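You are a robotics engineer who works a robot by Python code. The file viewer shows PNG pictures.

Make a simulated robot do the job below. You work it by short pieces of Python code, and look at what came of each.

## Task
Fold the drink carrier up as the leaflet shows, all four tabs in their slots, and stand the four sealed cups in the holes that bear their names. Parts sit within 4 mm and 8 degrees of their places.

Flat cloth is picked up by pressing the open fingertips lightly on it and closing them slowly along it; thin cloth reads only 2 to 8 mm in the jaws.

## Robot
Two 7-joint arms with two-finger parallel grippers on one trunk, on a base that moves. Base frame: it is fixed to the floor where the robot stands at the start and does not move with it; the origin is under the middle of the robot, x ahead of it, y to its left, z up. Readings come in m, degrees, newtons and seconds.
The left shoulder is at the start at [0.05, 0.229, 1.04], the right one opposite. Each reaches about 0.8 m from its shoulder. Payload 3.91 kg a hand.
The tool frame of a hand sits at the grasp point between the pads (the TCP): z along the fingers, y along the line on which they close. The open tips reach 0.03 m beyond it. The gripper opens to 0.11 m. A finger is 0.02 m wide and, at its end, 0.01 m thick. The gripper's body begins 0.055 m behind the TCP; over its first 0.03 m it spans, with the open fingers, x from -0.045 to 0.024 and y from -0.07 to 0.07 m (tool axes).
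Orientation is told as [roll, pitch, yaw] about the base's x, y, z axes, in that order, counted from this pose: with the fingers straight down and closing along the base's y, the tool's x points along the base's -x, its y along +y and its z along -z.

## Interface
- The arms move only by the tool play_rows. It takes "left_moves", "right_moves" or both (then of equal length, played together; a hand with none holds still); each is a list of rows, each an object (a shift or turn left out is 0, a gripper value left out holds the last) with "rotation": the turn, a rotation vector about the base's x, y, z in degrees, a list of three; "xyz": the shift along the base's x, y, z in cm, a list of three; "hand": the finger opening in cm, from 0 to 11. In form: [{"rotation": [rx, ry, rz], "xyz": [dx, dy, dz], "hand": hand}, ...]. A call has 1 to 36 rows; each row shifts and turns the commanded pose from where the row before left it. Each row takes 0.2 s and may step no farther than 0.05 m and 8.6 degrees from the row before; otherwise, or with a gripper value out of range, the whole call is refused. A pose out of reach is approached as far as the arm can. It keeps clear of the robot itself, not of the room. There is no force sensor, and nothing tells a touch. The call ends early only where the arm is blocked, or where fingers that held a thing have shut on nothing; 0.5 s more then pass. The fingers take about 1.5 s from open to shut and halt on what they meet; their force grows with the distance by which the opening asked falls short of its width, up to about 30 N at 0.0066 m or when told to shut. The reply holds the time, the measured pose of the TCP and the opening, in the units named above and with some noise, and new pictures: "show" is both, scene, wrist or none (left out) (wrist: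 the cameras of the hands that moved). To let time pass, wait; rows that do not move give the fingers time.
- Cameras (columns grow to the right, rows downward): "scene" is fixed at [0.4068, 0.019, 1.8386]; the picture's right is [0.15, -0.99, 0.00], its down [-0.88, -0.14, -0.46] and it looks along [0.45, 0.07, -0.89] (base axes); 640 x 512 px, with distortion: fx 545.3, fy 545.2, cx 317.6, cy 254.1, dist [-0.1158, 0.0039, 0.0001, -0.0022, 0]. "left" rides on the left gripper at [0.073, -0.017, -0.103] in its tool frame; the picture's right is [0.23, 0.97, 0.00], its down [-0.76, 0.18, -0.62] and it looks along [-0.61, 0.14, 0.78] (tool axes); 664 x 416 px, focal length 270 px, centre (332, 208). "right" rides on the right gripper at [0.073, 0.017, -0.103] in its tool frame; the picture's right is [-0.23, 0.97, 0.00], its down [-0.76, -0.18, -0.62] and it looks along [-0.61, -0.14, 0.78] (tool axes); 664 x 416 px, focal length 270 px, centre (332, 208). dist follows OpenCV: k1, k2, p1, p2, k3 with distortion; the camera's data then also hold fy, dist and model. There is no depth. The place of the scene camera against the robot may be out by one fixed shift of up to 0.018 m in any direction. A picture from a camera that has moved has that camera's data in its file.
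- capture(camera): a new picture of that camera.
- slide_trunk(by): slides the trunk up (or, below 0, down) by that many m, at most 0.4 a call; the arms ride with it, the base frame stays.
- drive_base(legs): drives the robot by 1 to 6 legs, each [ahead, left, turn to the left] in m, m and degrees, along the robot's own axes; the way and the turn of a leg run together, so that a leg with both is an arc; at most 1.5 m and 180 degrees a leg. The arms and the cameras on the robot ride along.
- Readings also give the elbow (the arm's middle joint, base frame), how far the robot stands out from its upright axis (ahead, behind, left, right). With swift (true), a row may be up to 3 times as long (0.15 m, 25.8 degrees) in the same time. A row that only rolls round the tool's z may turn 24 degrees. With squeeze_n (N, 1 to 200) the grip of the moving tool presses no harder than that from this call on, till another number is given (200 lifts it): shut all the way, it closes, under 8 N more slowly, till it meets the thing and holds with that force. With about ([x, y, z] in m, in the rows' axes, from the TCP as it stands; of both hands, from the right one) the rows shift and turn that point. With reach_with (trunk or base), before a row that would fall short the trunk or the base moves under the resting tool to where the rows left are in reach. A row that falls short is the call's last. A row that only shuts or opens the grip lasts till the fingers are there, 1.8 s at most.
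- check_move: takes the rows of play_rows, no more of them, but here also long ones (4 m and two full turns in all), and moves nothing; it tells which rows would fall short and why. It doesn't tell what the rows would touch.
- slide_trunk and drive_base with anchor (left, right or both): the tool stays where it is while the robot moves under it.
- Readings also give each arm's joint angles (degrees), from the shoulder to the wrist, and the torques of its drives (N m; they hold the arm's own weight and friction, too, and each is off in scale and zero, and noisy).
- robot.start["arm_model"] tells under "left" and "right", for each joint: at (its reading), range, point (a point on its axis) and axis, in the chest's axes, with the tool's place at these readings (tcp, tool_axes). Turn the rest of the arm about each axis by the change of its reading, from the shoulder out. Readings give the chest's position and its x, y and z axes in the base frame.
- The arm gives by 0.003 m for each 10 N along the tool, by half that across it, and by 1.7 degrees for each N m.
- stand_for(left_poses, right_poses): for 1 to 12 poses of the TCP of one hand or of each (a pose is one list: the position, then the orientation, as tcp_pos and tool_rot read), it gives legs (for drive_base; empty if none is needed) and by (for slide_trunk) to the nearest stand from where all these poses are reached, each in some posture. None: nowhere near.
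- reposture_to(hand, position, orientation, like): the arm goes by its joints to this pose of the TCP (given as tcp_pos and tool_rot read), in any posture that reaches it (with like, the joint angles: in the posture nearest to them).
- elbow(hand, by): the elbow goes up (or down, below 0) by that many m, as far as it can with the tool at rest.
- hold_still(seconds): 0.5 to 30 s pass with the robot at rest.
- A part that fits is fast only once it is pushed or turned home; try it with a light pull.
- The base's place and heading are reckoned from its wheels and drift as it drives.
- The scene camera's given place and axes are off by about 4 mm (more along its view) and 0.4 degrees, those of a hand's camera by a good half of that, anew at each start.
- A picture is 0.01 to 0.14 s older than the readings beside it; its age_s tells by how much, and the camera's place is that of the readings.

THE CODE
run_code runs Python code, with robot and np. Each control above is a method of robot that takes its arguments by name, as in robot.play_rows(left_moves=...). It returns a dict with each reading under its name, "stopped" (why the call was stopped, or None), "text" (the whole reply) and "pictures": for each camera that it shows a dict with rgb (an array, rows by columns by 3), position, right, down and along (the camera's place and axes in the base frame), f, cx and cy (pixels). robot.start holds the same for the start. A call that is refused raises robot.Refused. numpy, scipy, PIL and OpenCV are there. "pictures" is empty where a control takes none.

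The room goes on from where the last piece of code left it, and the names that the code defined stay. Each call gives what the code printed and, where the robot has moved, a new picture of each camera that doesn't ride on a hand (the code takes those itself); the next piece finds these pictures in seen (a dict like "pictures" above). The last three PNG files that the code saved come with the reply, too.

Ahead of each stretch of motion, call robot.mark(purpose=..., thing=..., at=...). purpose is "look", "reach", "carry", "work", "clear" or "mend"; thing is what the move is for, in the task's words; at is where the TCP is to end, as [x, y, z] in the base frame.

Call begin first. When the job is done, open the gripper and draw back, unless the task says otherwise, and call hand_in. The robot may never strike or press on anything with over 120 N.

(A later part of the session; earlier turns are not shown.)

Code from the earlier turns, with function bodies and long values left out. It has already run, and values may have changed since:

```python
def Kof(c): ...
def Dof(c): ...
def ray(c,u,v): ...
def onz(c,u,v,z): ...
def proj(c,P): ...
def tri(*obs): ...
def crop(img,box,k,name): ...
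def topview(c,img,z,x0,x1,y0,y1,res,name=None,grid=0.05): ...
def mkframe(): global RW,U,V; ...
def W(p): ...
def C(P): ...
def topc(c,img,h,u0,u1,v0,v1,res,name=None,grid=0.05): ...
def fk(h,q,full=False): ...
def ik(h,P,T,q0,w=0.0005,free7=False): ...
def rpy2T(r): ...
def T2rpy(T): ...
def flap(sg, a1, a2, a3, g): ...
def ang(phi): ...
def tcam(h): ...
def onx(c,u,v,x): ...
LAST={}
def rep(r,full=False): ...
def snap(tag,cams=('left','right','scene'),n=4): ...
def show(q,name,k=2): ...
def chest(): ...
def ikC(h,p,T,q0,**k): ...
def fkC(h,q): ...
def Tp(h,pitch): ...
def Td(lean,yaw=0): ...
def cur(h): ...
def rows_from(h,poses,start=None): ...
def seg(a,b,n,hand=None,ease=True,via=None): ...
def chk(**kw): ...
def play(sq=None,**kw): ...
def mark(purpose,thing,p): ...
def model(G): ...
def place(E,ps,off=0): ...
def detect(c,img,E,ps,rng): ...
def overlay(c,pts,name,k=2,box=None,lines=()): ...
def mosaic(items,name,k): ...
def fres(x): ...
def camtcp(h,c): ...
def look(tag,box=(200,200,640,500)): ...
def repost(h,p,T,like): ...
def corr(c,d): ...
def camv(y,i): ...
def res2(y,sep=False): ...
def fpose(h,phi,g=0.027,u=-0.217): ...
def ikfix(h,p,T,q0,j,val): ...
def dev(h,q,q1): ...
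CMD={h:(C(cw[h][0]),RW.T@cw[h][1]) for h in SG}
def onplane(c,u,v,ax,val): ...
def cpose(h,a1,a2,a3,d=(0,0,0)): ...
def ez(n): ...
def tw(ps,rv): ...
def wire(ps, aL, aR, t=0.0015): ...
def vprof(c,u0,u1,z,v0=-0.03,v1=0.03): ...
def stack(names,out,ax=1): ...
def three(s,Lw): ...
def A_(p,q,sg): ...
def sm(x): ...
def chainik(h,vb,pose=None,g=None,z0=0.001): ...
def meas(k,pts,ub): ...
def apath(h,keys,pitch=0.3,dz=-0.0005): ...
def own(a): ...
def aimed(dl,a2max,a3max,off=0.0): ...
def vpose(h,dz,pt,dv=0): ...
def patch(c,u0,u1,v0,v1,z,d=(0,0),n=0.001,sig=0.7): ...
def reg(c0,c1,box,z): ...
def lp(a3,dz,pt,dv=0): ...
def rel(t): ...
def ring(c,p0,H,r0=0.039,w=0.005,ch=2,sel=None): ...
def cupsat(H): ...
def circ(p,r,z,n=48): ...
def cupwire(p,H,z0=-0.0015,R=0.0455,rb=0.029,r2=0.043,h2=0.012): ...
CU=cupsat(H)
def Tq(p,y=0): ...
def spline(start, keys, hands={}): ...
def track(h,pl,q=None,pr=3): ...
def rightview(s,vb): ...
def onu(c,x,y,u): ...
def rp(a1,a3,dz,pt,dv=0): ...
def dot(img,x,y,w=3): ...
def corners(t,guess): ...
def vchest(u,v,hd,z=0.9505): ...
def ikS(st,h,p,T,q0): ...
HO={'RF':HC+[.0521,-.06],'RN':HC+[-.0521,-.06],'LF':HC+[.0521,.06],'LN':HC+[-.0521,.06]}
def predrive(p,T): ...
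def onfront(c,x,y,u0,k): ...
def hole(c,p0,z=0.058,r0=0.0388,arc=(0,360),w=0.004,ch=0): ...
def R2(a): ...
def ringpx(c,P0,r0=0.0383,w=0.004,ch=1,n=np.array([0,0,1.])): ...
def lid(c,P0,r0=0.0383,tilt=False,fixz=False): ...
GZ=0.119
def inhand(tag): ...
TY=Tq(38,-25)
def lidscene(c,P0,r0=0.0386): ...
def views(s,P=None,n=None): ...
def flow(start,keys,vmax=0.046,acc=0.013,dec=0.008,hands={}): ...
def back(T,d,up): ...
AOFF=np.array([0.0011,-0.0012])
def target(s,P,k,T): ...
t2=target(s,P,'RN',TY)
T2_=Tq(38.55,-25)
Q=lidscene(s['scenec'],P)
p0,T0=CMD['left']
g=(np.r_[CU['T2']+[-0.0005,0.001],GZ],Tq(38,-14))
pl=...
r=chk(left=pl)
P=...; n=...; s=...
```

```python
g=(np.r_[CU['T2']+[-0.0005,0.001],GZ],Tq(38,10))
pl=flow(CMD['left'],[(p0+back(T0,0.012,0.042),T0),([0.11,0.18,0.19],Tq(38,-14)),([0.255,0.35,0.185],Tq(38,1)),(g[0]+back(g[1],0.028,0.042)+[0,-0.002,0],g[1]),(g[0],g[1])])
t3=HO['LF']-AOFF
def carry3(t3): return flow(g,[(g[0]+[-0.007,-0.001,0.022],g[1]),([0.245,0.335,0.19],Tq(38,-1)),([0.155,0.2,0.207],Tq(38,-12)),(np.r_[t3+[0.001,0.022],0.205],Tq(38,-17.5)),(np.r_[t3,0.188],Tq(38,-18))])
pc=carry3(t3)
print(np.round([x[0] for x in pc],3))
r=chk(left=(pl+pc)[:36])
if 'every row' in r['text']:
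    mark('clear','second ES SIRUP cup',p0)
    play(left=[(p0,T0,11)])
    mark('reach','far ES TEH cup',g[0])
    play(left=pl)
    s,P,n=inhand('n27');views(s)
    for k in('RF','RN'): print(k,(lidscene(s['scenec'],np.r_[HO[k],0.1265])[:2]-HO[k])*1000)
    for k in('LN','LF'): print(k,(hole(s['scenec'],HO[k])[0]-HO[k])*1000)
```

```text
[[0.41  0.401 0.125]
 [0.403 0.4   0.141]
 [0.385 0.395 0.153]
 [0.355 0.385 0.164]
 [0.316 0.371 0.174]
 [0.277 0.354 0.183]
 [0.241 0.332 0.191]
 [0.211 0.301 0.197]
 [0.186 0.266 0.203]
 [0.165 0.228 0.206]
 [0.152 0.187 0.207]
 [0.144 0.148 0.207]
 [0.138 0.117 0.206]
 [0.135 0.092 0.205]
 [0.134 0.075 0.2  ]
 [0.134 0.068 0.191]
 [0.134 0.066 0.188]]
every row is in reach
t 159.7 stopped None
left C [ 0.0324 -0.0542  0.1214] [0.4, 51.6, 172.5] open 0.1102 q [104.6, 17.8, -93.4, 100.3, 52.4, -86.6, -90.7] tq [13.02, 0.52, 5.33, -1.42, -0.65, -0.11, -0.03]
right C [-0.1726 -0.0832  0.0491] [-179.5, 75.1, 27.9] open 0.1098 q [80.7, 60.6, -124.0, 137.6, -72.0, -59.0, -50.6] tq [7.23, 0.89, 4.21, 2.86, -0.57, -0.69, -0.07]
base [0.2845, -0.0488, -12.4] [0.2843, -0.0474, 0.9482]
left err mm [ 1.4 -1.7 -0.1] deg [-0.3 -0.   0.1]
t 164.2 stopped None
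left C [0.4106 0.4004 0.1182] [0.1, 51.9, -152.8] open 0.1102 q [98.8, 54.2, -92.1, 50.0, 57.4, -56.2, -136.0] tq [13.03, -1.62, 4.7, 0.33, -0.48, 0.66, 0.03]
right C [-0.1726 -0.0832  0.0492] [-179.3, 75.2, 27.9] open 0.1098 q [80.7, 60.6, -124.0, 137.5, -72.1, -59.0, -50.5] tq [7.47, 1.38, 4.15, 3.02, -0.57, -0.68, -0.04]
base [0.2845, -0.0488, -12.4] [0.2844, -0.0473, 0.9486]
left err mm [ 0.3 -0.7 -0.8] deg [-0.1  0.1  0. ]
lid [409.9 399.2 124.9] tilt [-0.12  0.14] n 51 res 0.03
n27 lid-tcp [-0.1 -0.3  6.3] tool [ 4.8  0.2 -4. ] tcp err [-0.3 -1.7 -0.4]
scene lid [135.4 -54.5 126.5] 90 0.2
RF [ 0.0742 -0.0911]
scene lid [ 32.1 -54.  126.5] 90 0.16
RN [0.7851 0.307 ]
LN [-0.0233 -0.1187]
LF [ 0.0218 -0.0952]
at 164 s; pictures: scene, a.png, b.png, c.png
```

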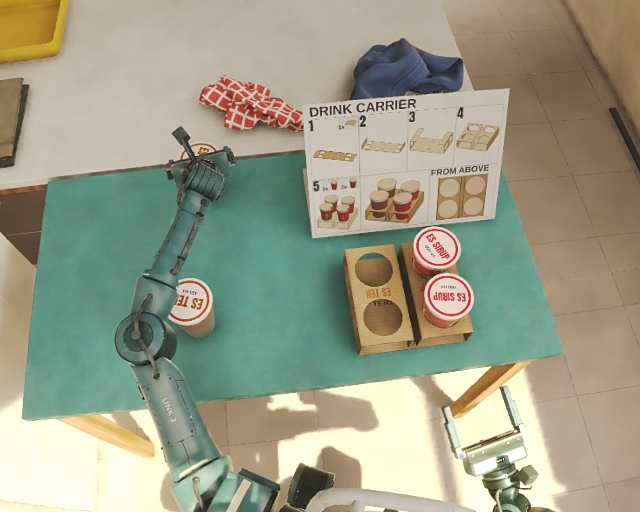

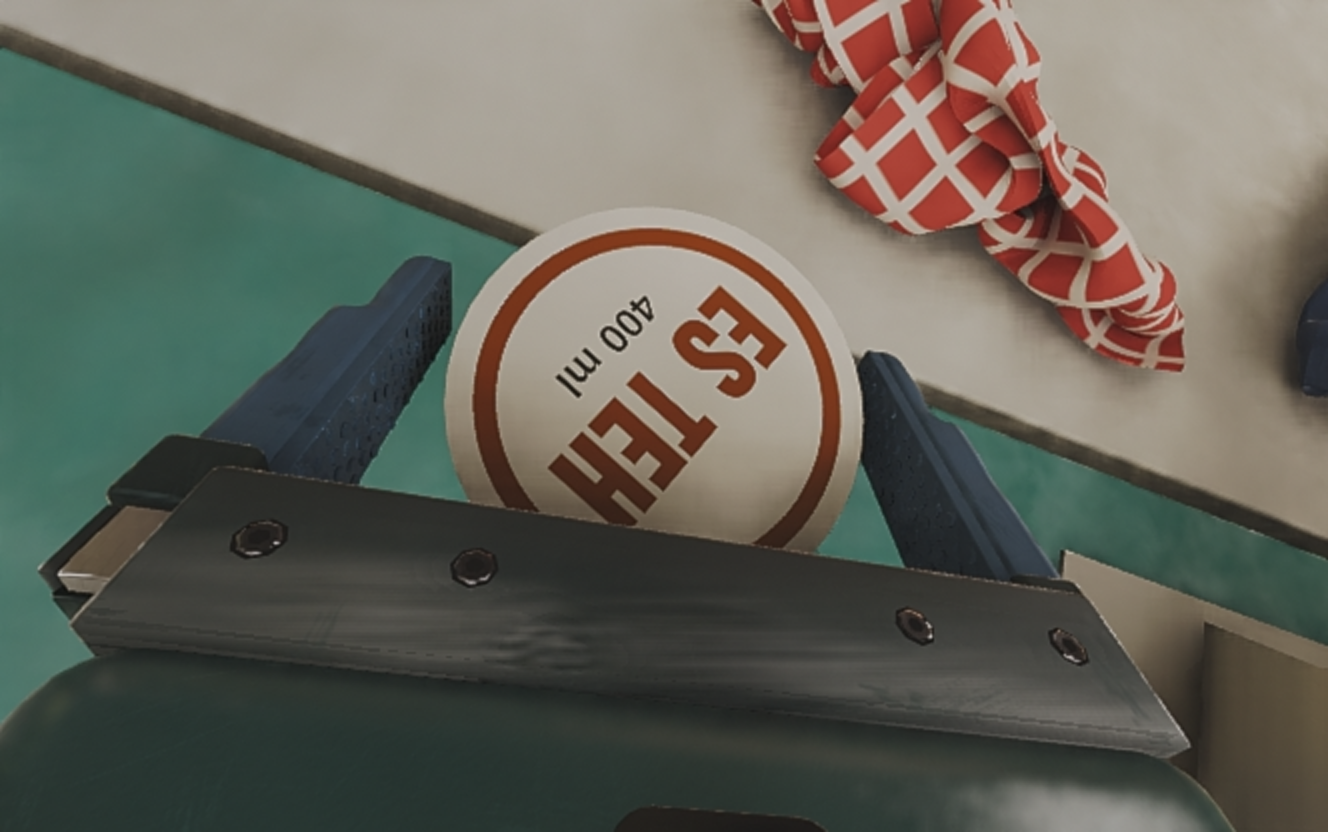

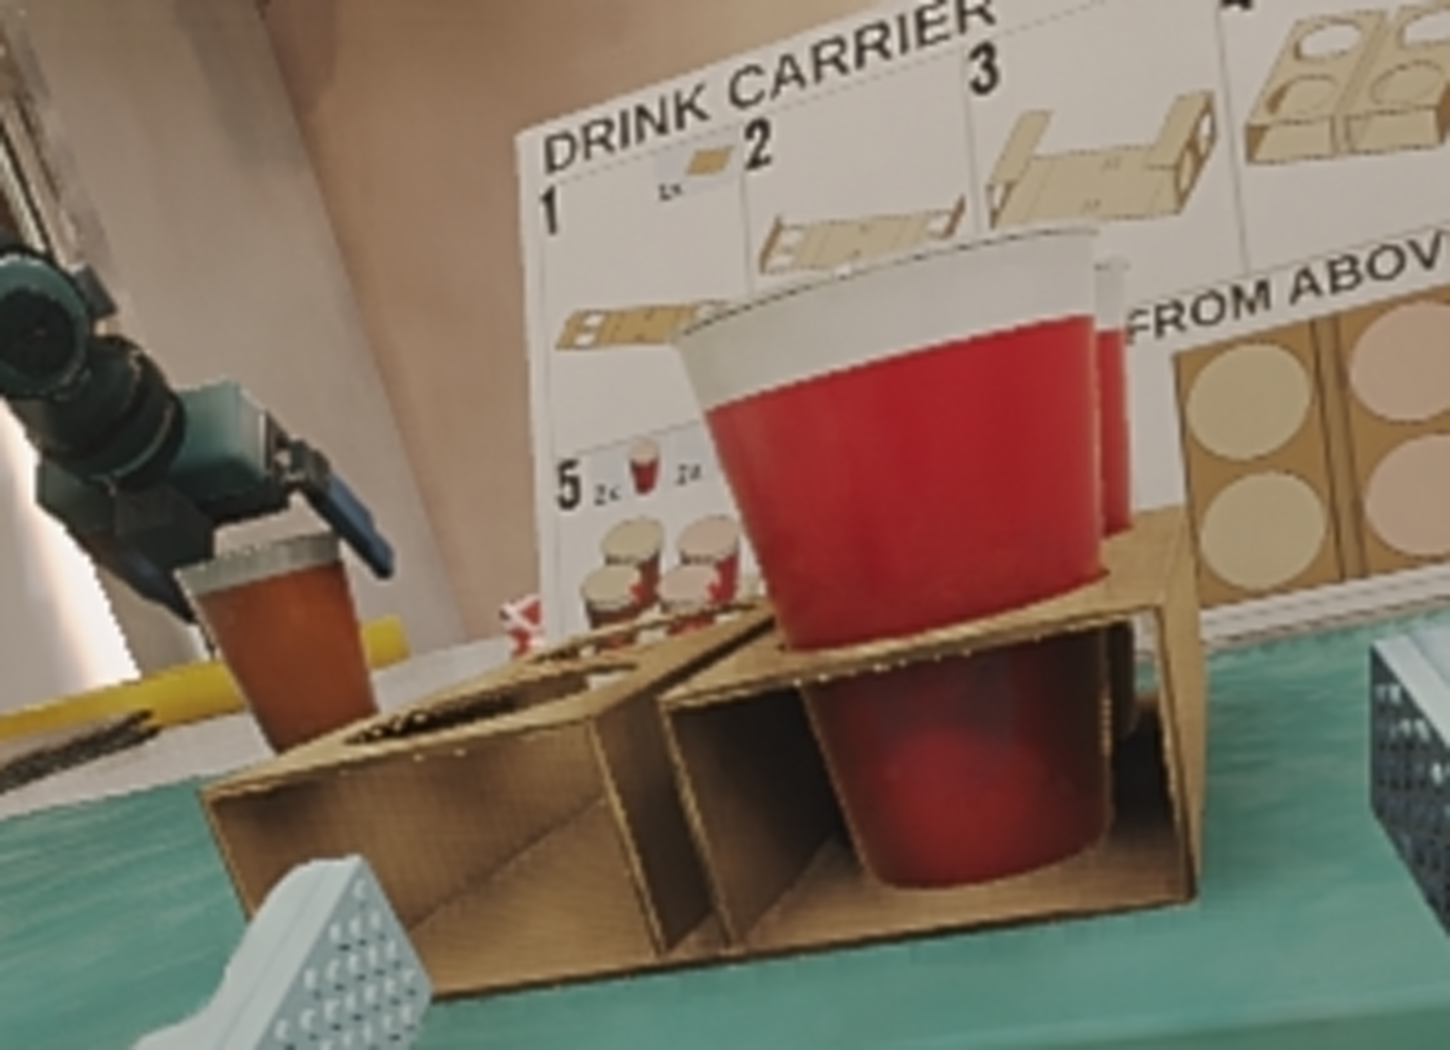

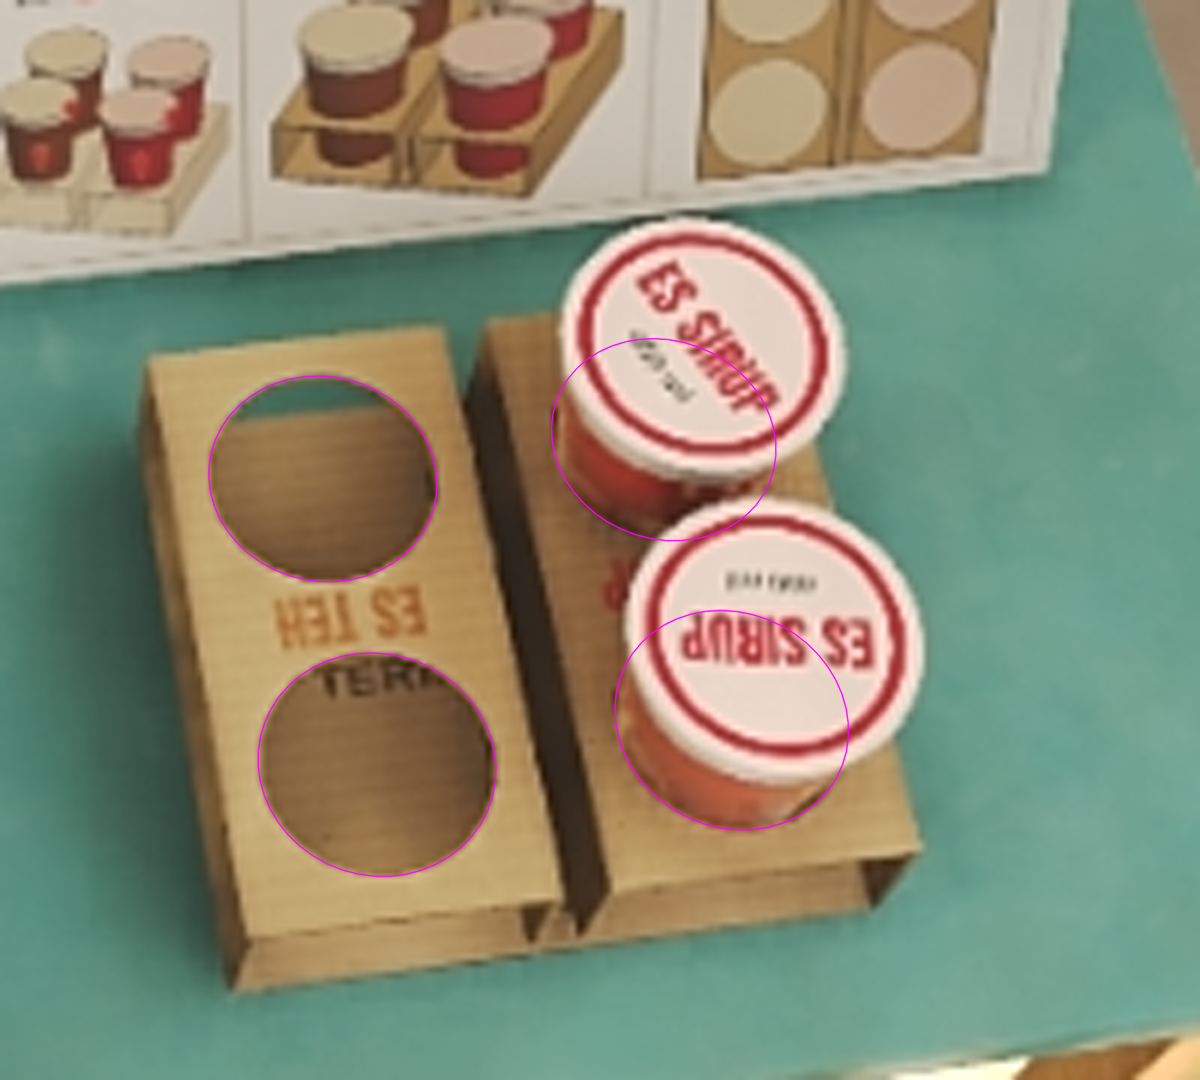

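```python
T3=Tq(38,-18)
mark('carry','far ES TEH cup',np.r_[HO['LF'],0.1215])
play(left=[(g[0],g[1],0)])
s,P,n=inhand('n28');t3=target(s,P,'LF',T3);print(t3)
pl=carry3(t3)
r=chk(left=pl)
if 'every row' in r['text'] and 0.085<LAST['left_opening']<0.093:
    play(left=pl)
    s,P,n=inhand('n29');Q=lidscene(s['scenec'],P);views(s,P,n);print((P[:2]-HO['LF'])*1000, None if Q is None else (Q[:2]-HO['LF'])*1000)
    try: print('RF lid in hand cam',(lid(s['leftc'],np.r_[HO['RF'],0.1265])[0]-np.r_[HO['RF'],0.1265])*1000)
    except Exception as e: print(e)
```

```text
t 166.0 stopped None
left C [0.4105 0.4002 0.1183] [0.3, 51.8, -152.7] open 0.0894 q [98.8, 54.2, -92.1, 50.1, 57.3, -56.2, -135.9] tq [13.07, -1.33, 4.67, 0.4, -0.29, 0.62, -0.01]
right C [-0.1726 -0.0832  0.0492] [-179.3, 75.1, 28.0] open 0.1098 q [80.7, 60.6, -124.0, 137.5, -72.1, -59.0, -50.5] tq [7.47, 1.17, 4.17, 2.71, -0.56, -0.68, -0.05]
base [0.2845, -0.0488, -12.4] [0.2843, -0.0473, 0.9486]
left err mm [ 0.1 -1.  -0.7] deg [-0.2  0.2 -0. ]
lid [409.8 399.1 124.9] tilt [-0.22  0.16] n 51 res 0.03
n28 lid-tcp [-0.  -0.1  6.1] tool [ 4.8  0.1 -3.8] tcp err [-0.5 -2.  -0.3]
[0.1341 0.066 ]
every row is in reach
t 169.8 stopped None
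left C [0.1351 0.0662 0.1876] [0.2, 51.7, 179.7] open 0.0894 q [108.8, 38.3, -89.0, 101.4, 57.2, -85.5, -105.4] tq [14.02, -1.37, 7.16, -1.95, -1.13, 0.41, -0.05]
right C [-0.1723 -0.0831  0.0491] [-179.4, 75.2, 28.0] open 0.1098 q [80.7, 60.6, -124.0, 137.5, -72.1, -59.0, -50.5] tq [7.55, 1.7, 4.27, 2.78, -0.57, -0.67, -0.05]
base [0.2845, -0.0488, -12.4] [0.2846, -0.0473, 0.9487]
left err mm [ 0.9  0.2 -0.4] deg [-0.   0.3  0.4]
lid [134.4  64.  193.4] tilt [-0.13  0.07] n 45 res 0.03
n29 lid-tcp [-0.  -0.1  6.2] tool [ 4.9  0.1 -3.9] tcp err [ 0.3 -1.9 -0.8]
scene lid [133.8  65.9 193.4] 36 0.14
[-0.8375 -0.7881] [-1.3843  1.17  ]
lid [135.5 -55.6 127.6] tilt [ 0. -0.] n 49 res 0.77
RF lid in hand cam [ 0.1538 -1.2603  1.1187]
at 170 s; pictures: scene, a.png, b.png, c.png
```

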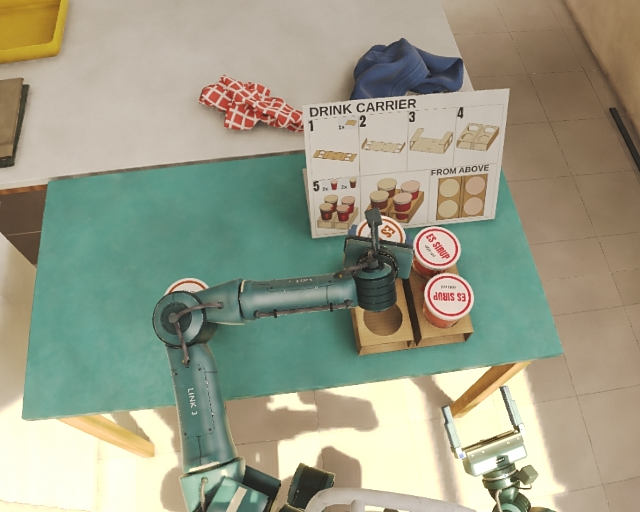

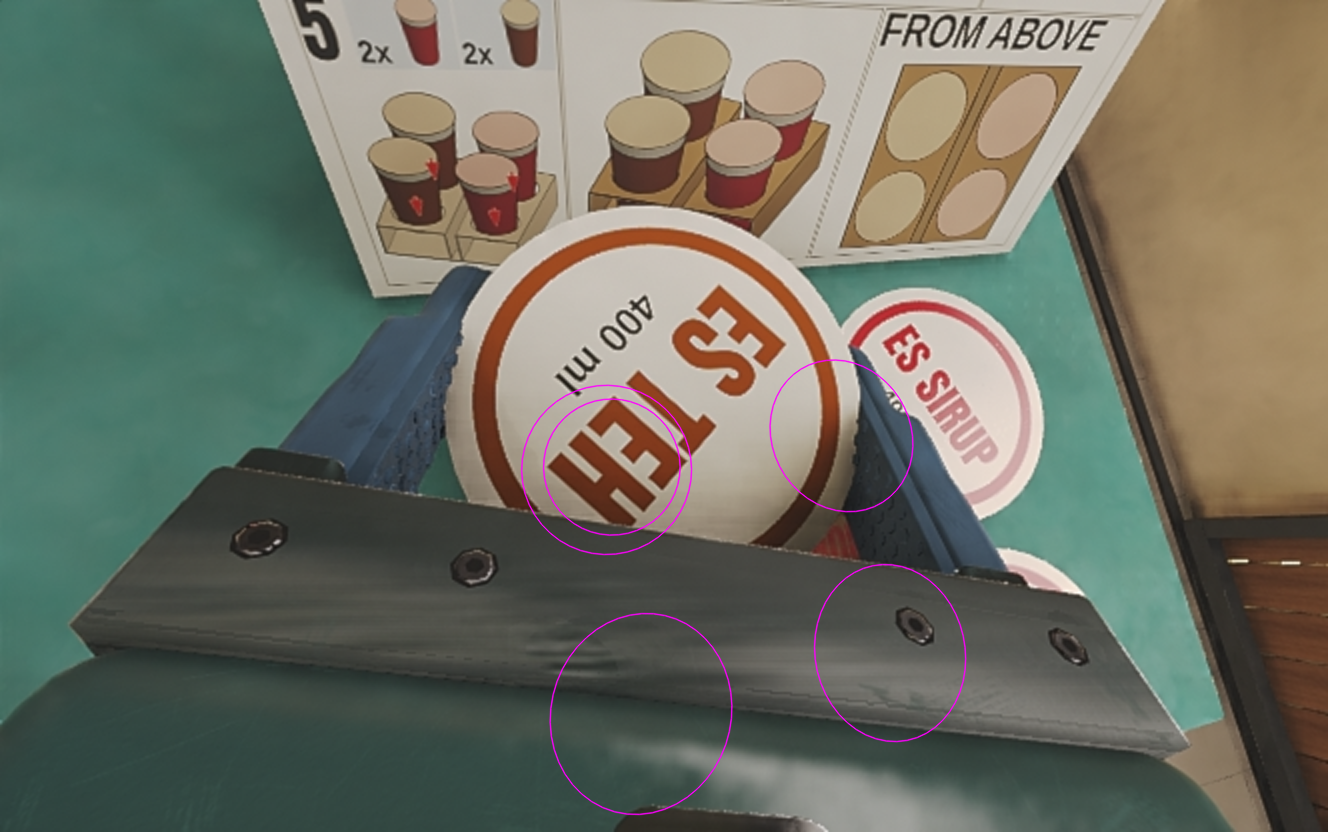

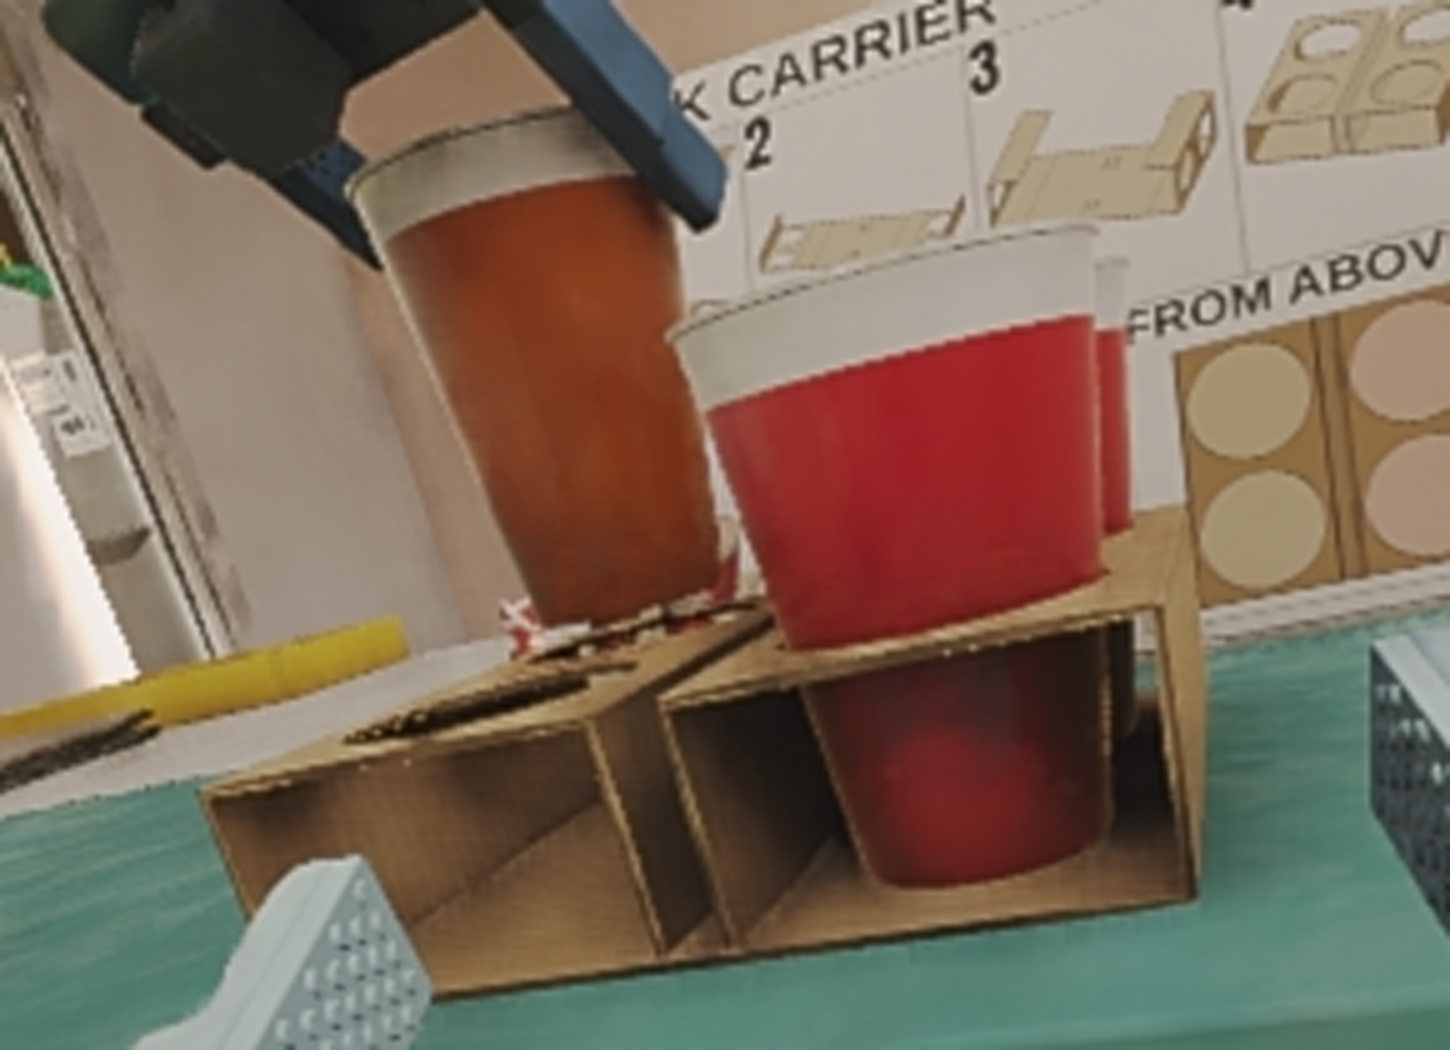

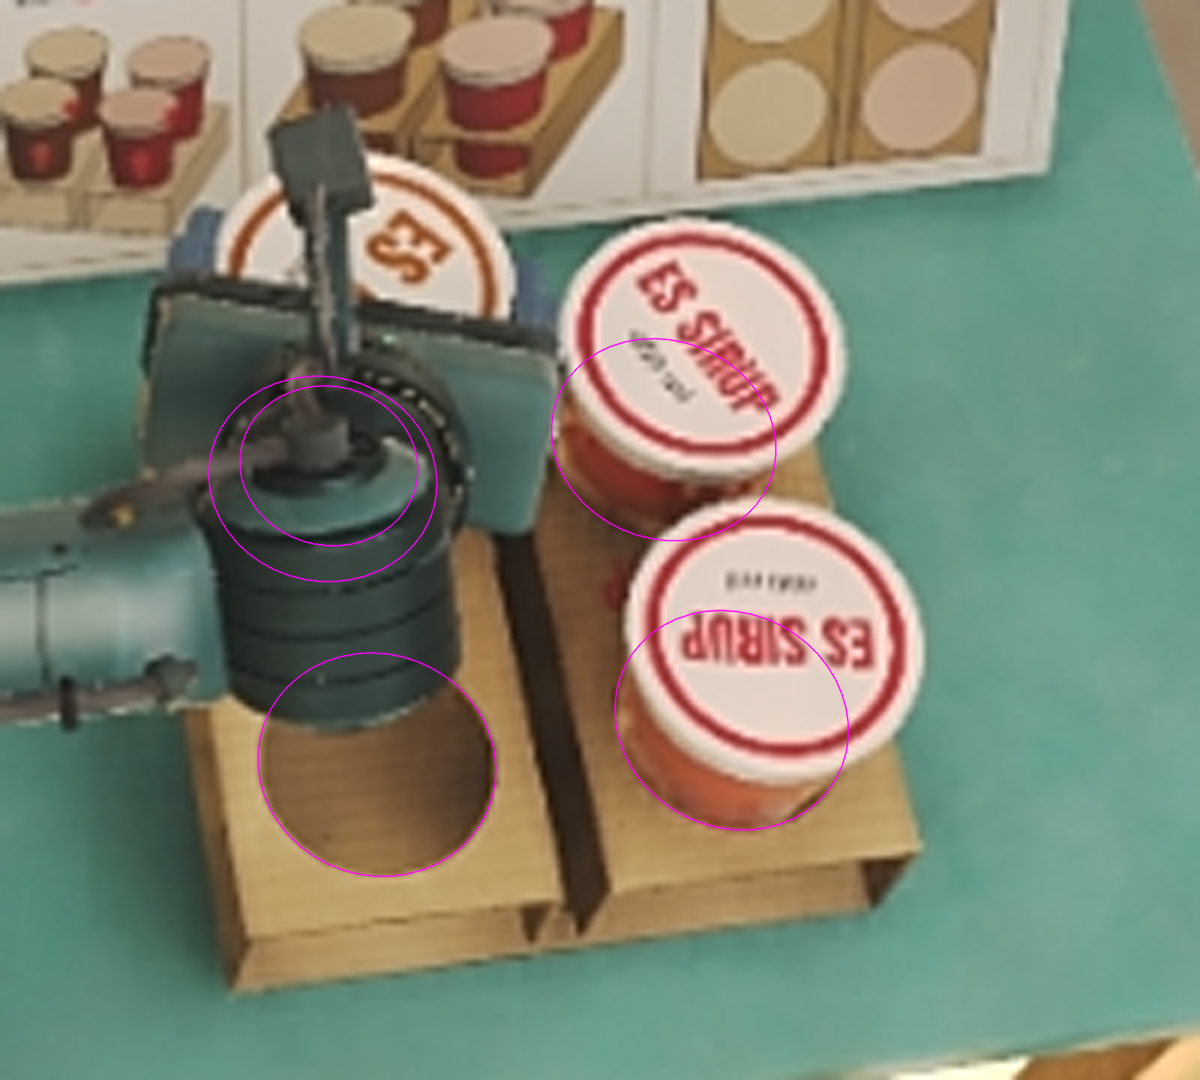

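```python
g=(np.r_[t3+[0.0003,-0.0008],0.1215],T3)
mark('carry','far ES TEH cup',g[0])
play(left=spline(CMD['left'],[(g[0]+[0,0,0.014],T3,5),(g[0],T3,4)]))
s,P,n=inhand('n30');Q=lidscene(s['scenec'],P);views(s,P,n);print((P[:2]-HO['LF'])*1000, None if Q is None else (Q[:2]-HO['LF'])*1000,C(LAST['left_elbow']))
```

```text
t 172.0 stopped None
left C [0.1343 0.0646 0.1223] [0.2, 51.8, 179.1] open 0.0894 q [103.2, 39.8, -93.6, 105.5, 50.2, -81.2, -99.4] tq [13.72, -0.51, 6.93, -1.17, -0.94, 0.15, -0.02]
right C [-0.1725 -0.0832  0.0491] [-179.4, 75.2, 28.0] open 0.1098 q [80.7, 60.6, -124.0, 137.5, -72.1, -59.0, -50.5] tq [7.26, 1.0, 4.23, 2.81, -0.58, -0.68, -0.04]
base [0.2845, -0.0488, -12.4] [0.2845, -0.0474, 0.9487]
left err mm [-0.2 -0.6  0.8] deg [-0.1  0.2 -0.2]
lid [135.2  64.4 126.8] tilt [-0.19  0.03] n 45 res 0.03
n30 lid-tcp [-0.  -0.1  6.2] tool [ 4.9  0.1 -3.8] tcp err [ 0.8 -0.7 -0.9]
scene lid [135.   64.2 126.8] 37 0.15
[ 0.0305 -0.3054] [-0.2185 -0.5635] [0.0029 0.4099 0.2234]
at 172 s; pictures: scene, a.png, b.png, c.png
```

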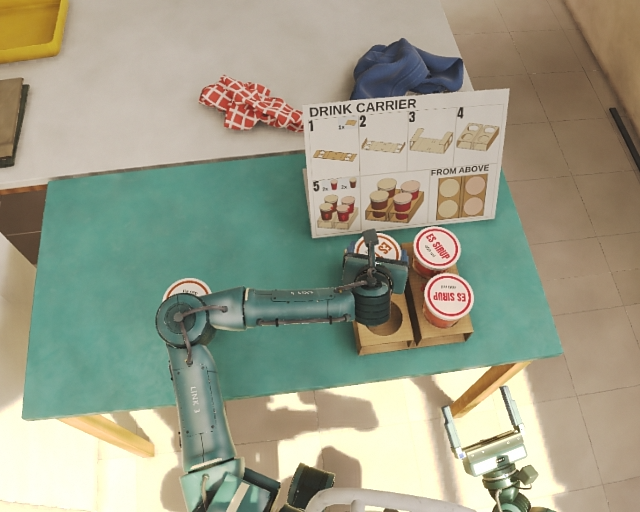

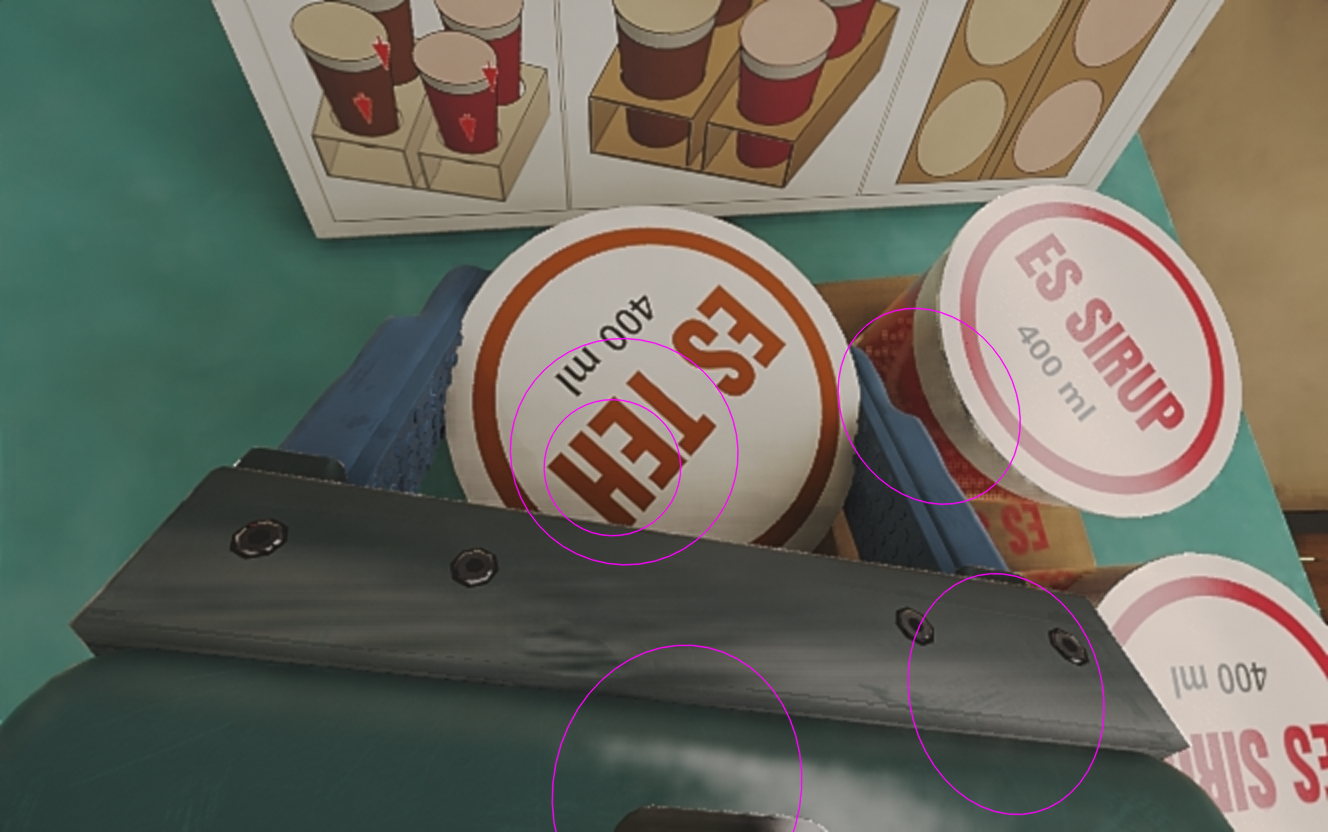

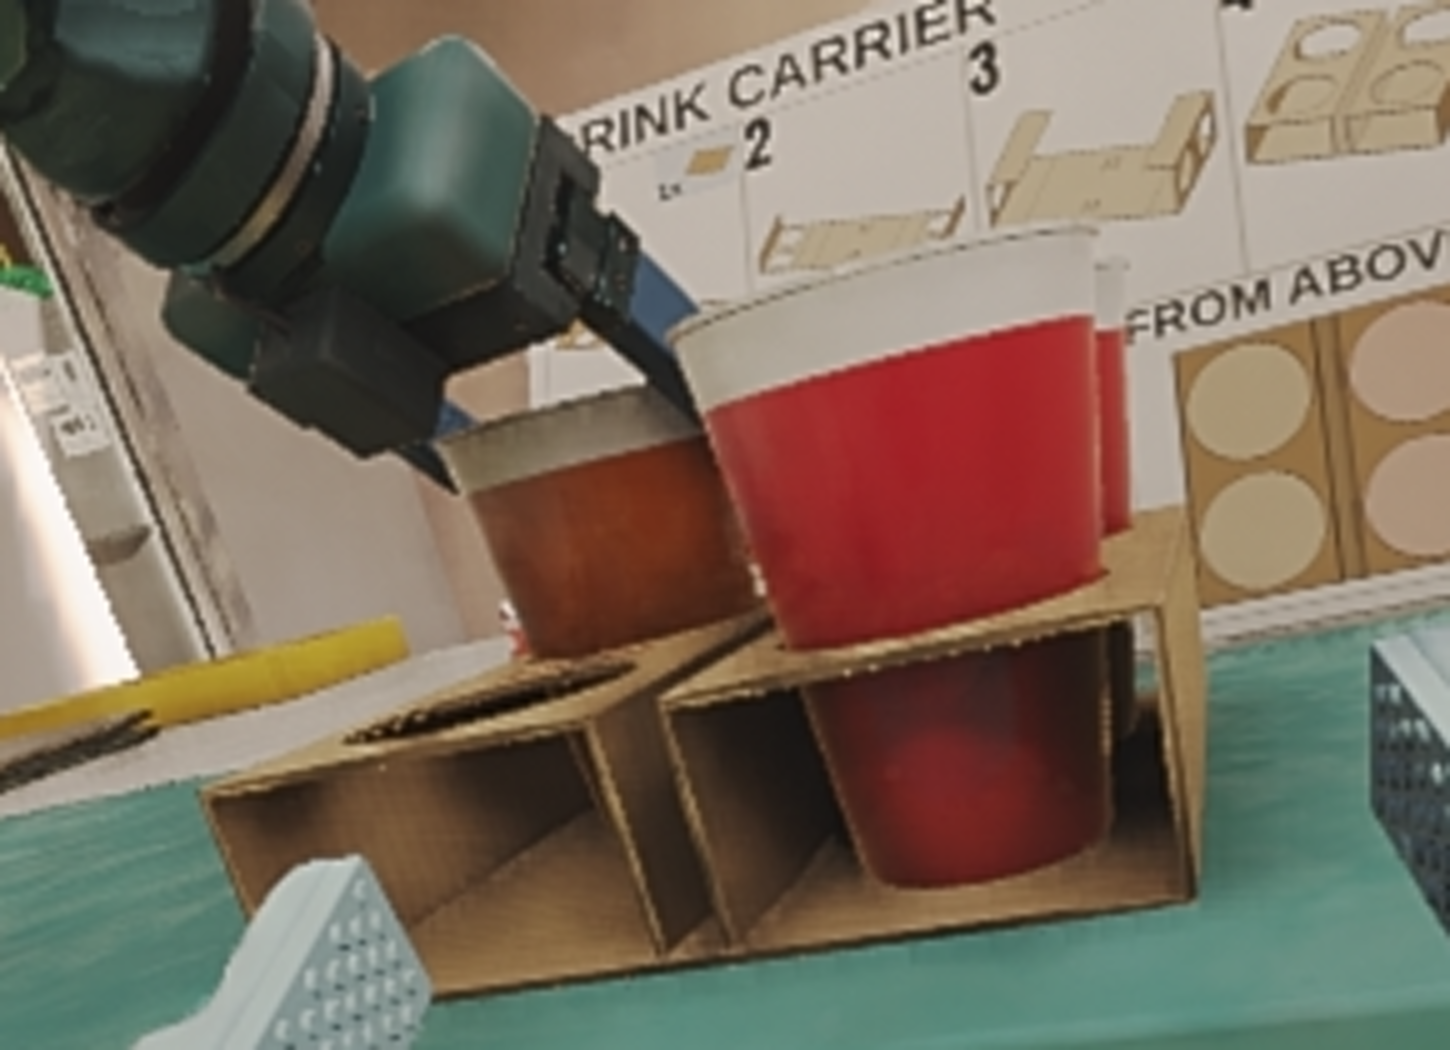

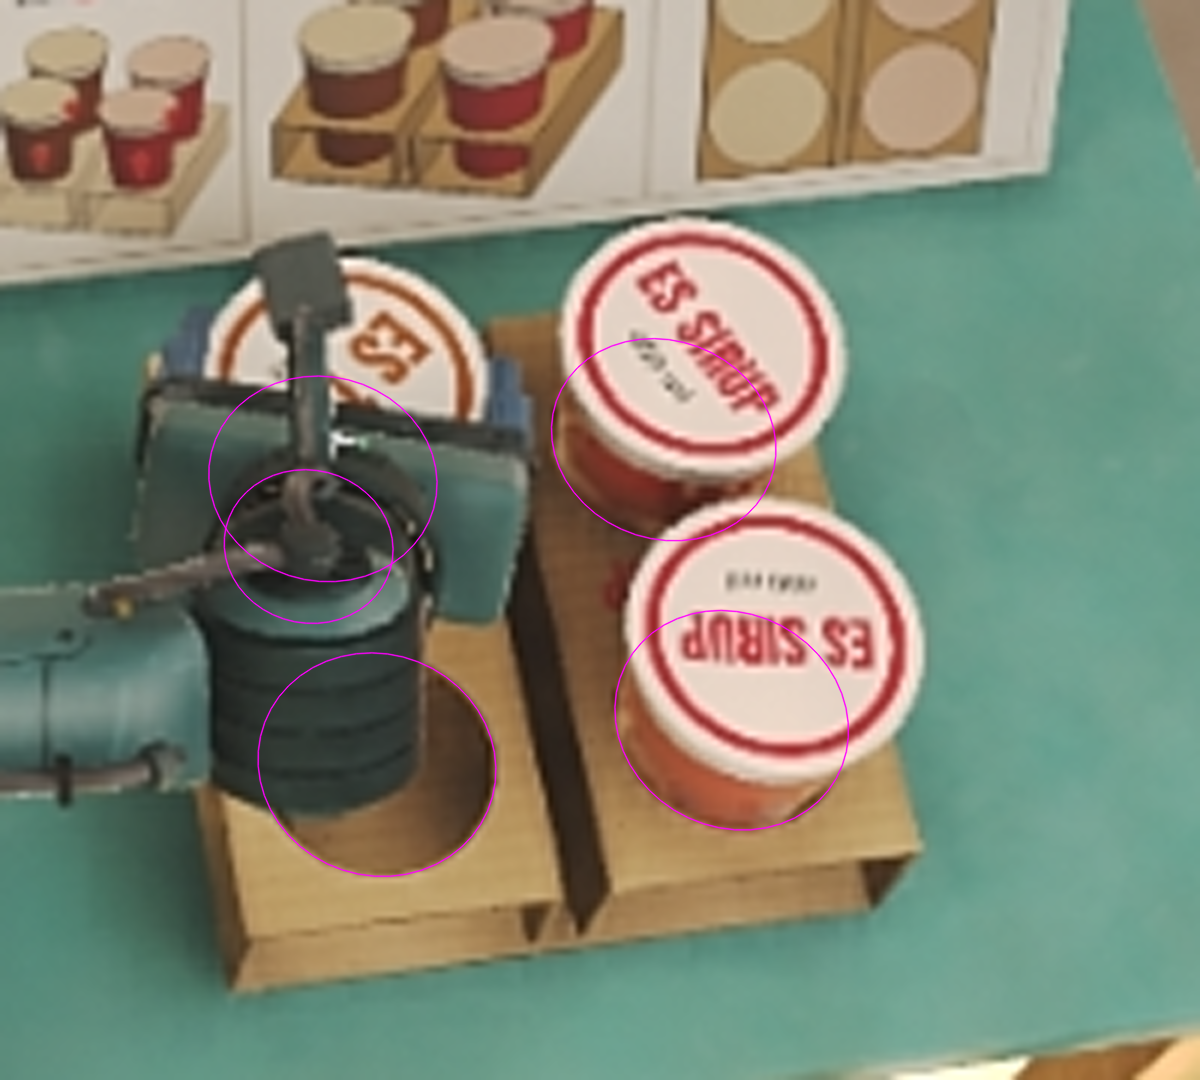

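```python
p0,T0=CMD['left']
g=(np.r_[CU['T1']+[-0.0008,0.001],GZ],Tq(38,-6))
pl=flow(CMD['left'],[(p0+back(T0,0.008,0.028),T0),(p0+back(T0,0.014,0.05),T0),([0.085,0.25,0.19],Tq(38,-13)),(g[0]+back(g[1],0.012,0.046)+[0,-0.003,0],g[1]),(g[0],g[1])],hands={5:11})
print(np.round([x[0] for x in pl],4))
r=chk(left=pl)
if 'every row' in r['text']:
    mark('clear','far ES TEH cup',p0)
    play(left=[(p0,T0,10.1)])
    mark('reach','near ES TEH cup',g[0])
    play(left=pl)
    s,P,n=inhand('n31');views(s)
    for k in('RF','RN','LF'): print(k,(lidscene(s['scenec'],np.r_[HO[k],0.1265])[:2]-HO[k])*1000)
    for k in('LN',): print(k,(hole(s['scenec'],HO[k])[0]-HO[k])*1000)
```

```text
[[0.1326 0.0658 0.1282]
 [0.1274 0.0675 0.1474]
 [0.1214 0.0694 0.1711]
 [0.1138 0.0894 0.1786]
 [0.1059 0.1241 0.1833]
 [0.0974 0.1685 0.187 ]
 [0.0899 0.2137 0.1893]
 [0.084  0.2592 0.1899]
 [0.0797 0.3048 0.1879]
 [0.0761 0.3504 0.1839]
 [0.0731 0.3912 0.1783]
 [0.0712 0.42   0.1713]
 [0.0722 0.4297 0.1549]
 [0.0775 0.4304 0.1352]
 [0.0812 0.4306 0.1233]
 [0.0826 0.4306 0.119 ]]
every row is in reach
t 172.5 stopped None
left C [0.1343 0.0645 0.1228] [0.2, 51.9, 179.2] open 0.1014 q [103.2, 39.8, -93.6, 105.5, 50.2, -81.2, -99.5] tq [12.29, -0.94, 6.03, -1.14, -0.61, 0.13, 0.01]
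right C [-0.1726 -0.0832  0.0491] [-179.4, 75.1, 27.8] open 0.1098 q [80.6, 60.6, -124.0, 137.5, -72.1, -59.0, -50.5] tq [7.42, 0.91, 4.13, 3.0, -0.57, -0.68, -0.05]
base [0.2845, -0.0488, -12.4] [0.2843, -0.0474, 0.9487]
left err mm [-0.2 -0.7  1.3] deg [-0.1  0.1 -0.1]
t 176.0 stopped None
left C [0.0821 0.4308 0.119 ] [-0.1, 52.1, -169.0] open 0.1103 q [112.5, 111.4, -90.4, 138.1, 60.2, -75.8, -129.9] tq [1.4, -3.25, 4.96, -0.5, -0.51, 0.55, 0.02]
right C [-0.1726 -0.0832  0.0492] [-179.5, 75.1, 27.8] open 0.1098 q [80.8, 60.6, -124.0, 137.6, -72.0, -59.0, -50.6] tq [7.38, 0.93, 4.3, 2.82, -0.55, -0.69, -0.04]
base [0.2845, -0.0488, -12.4] [0.2843, -0.0474, 0.948]
left err mm [-0.5  0.2 -0. ] deg [ 0.1 -0.1 -0. ]
lid [ 82.5 430.2 125. ] tilt [0.19 0.02] n 54 res 0.03
n31 lid-tcp [0.9 0.3 5.8] tool [ 5.1 -0.4 -2.8] tcp err [-1.  -0.7  0.2]
scene lid [135.4 -54.4 126.5] 90 0.2
RF [ 0.0787 -0.0666]
scene lid [ 32.1 -54.  126.5] 90 0.17
RN [0.7861 0.3363]
scene lid [135.2  64.  126.5] 90 0.15
LF [ 0.0233 -0.699 ]
LN [-0.0166 -0.0405]
at 176 s; pictures: scene, a.png, b.png, c.png
```

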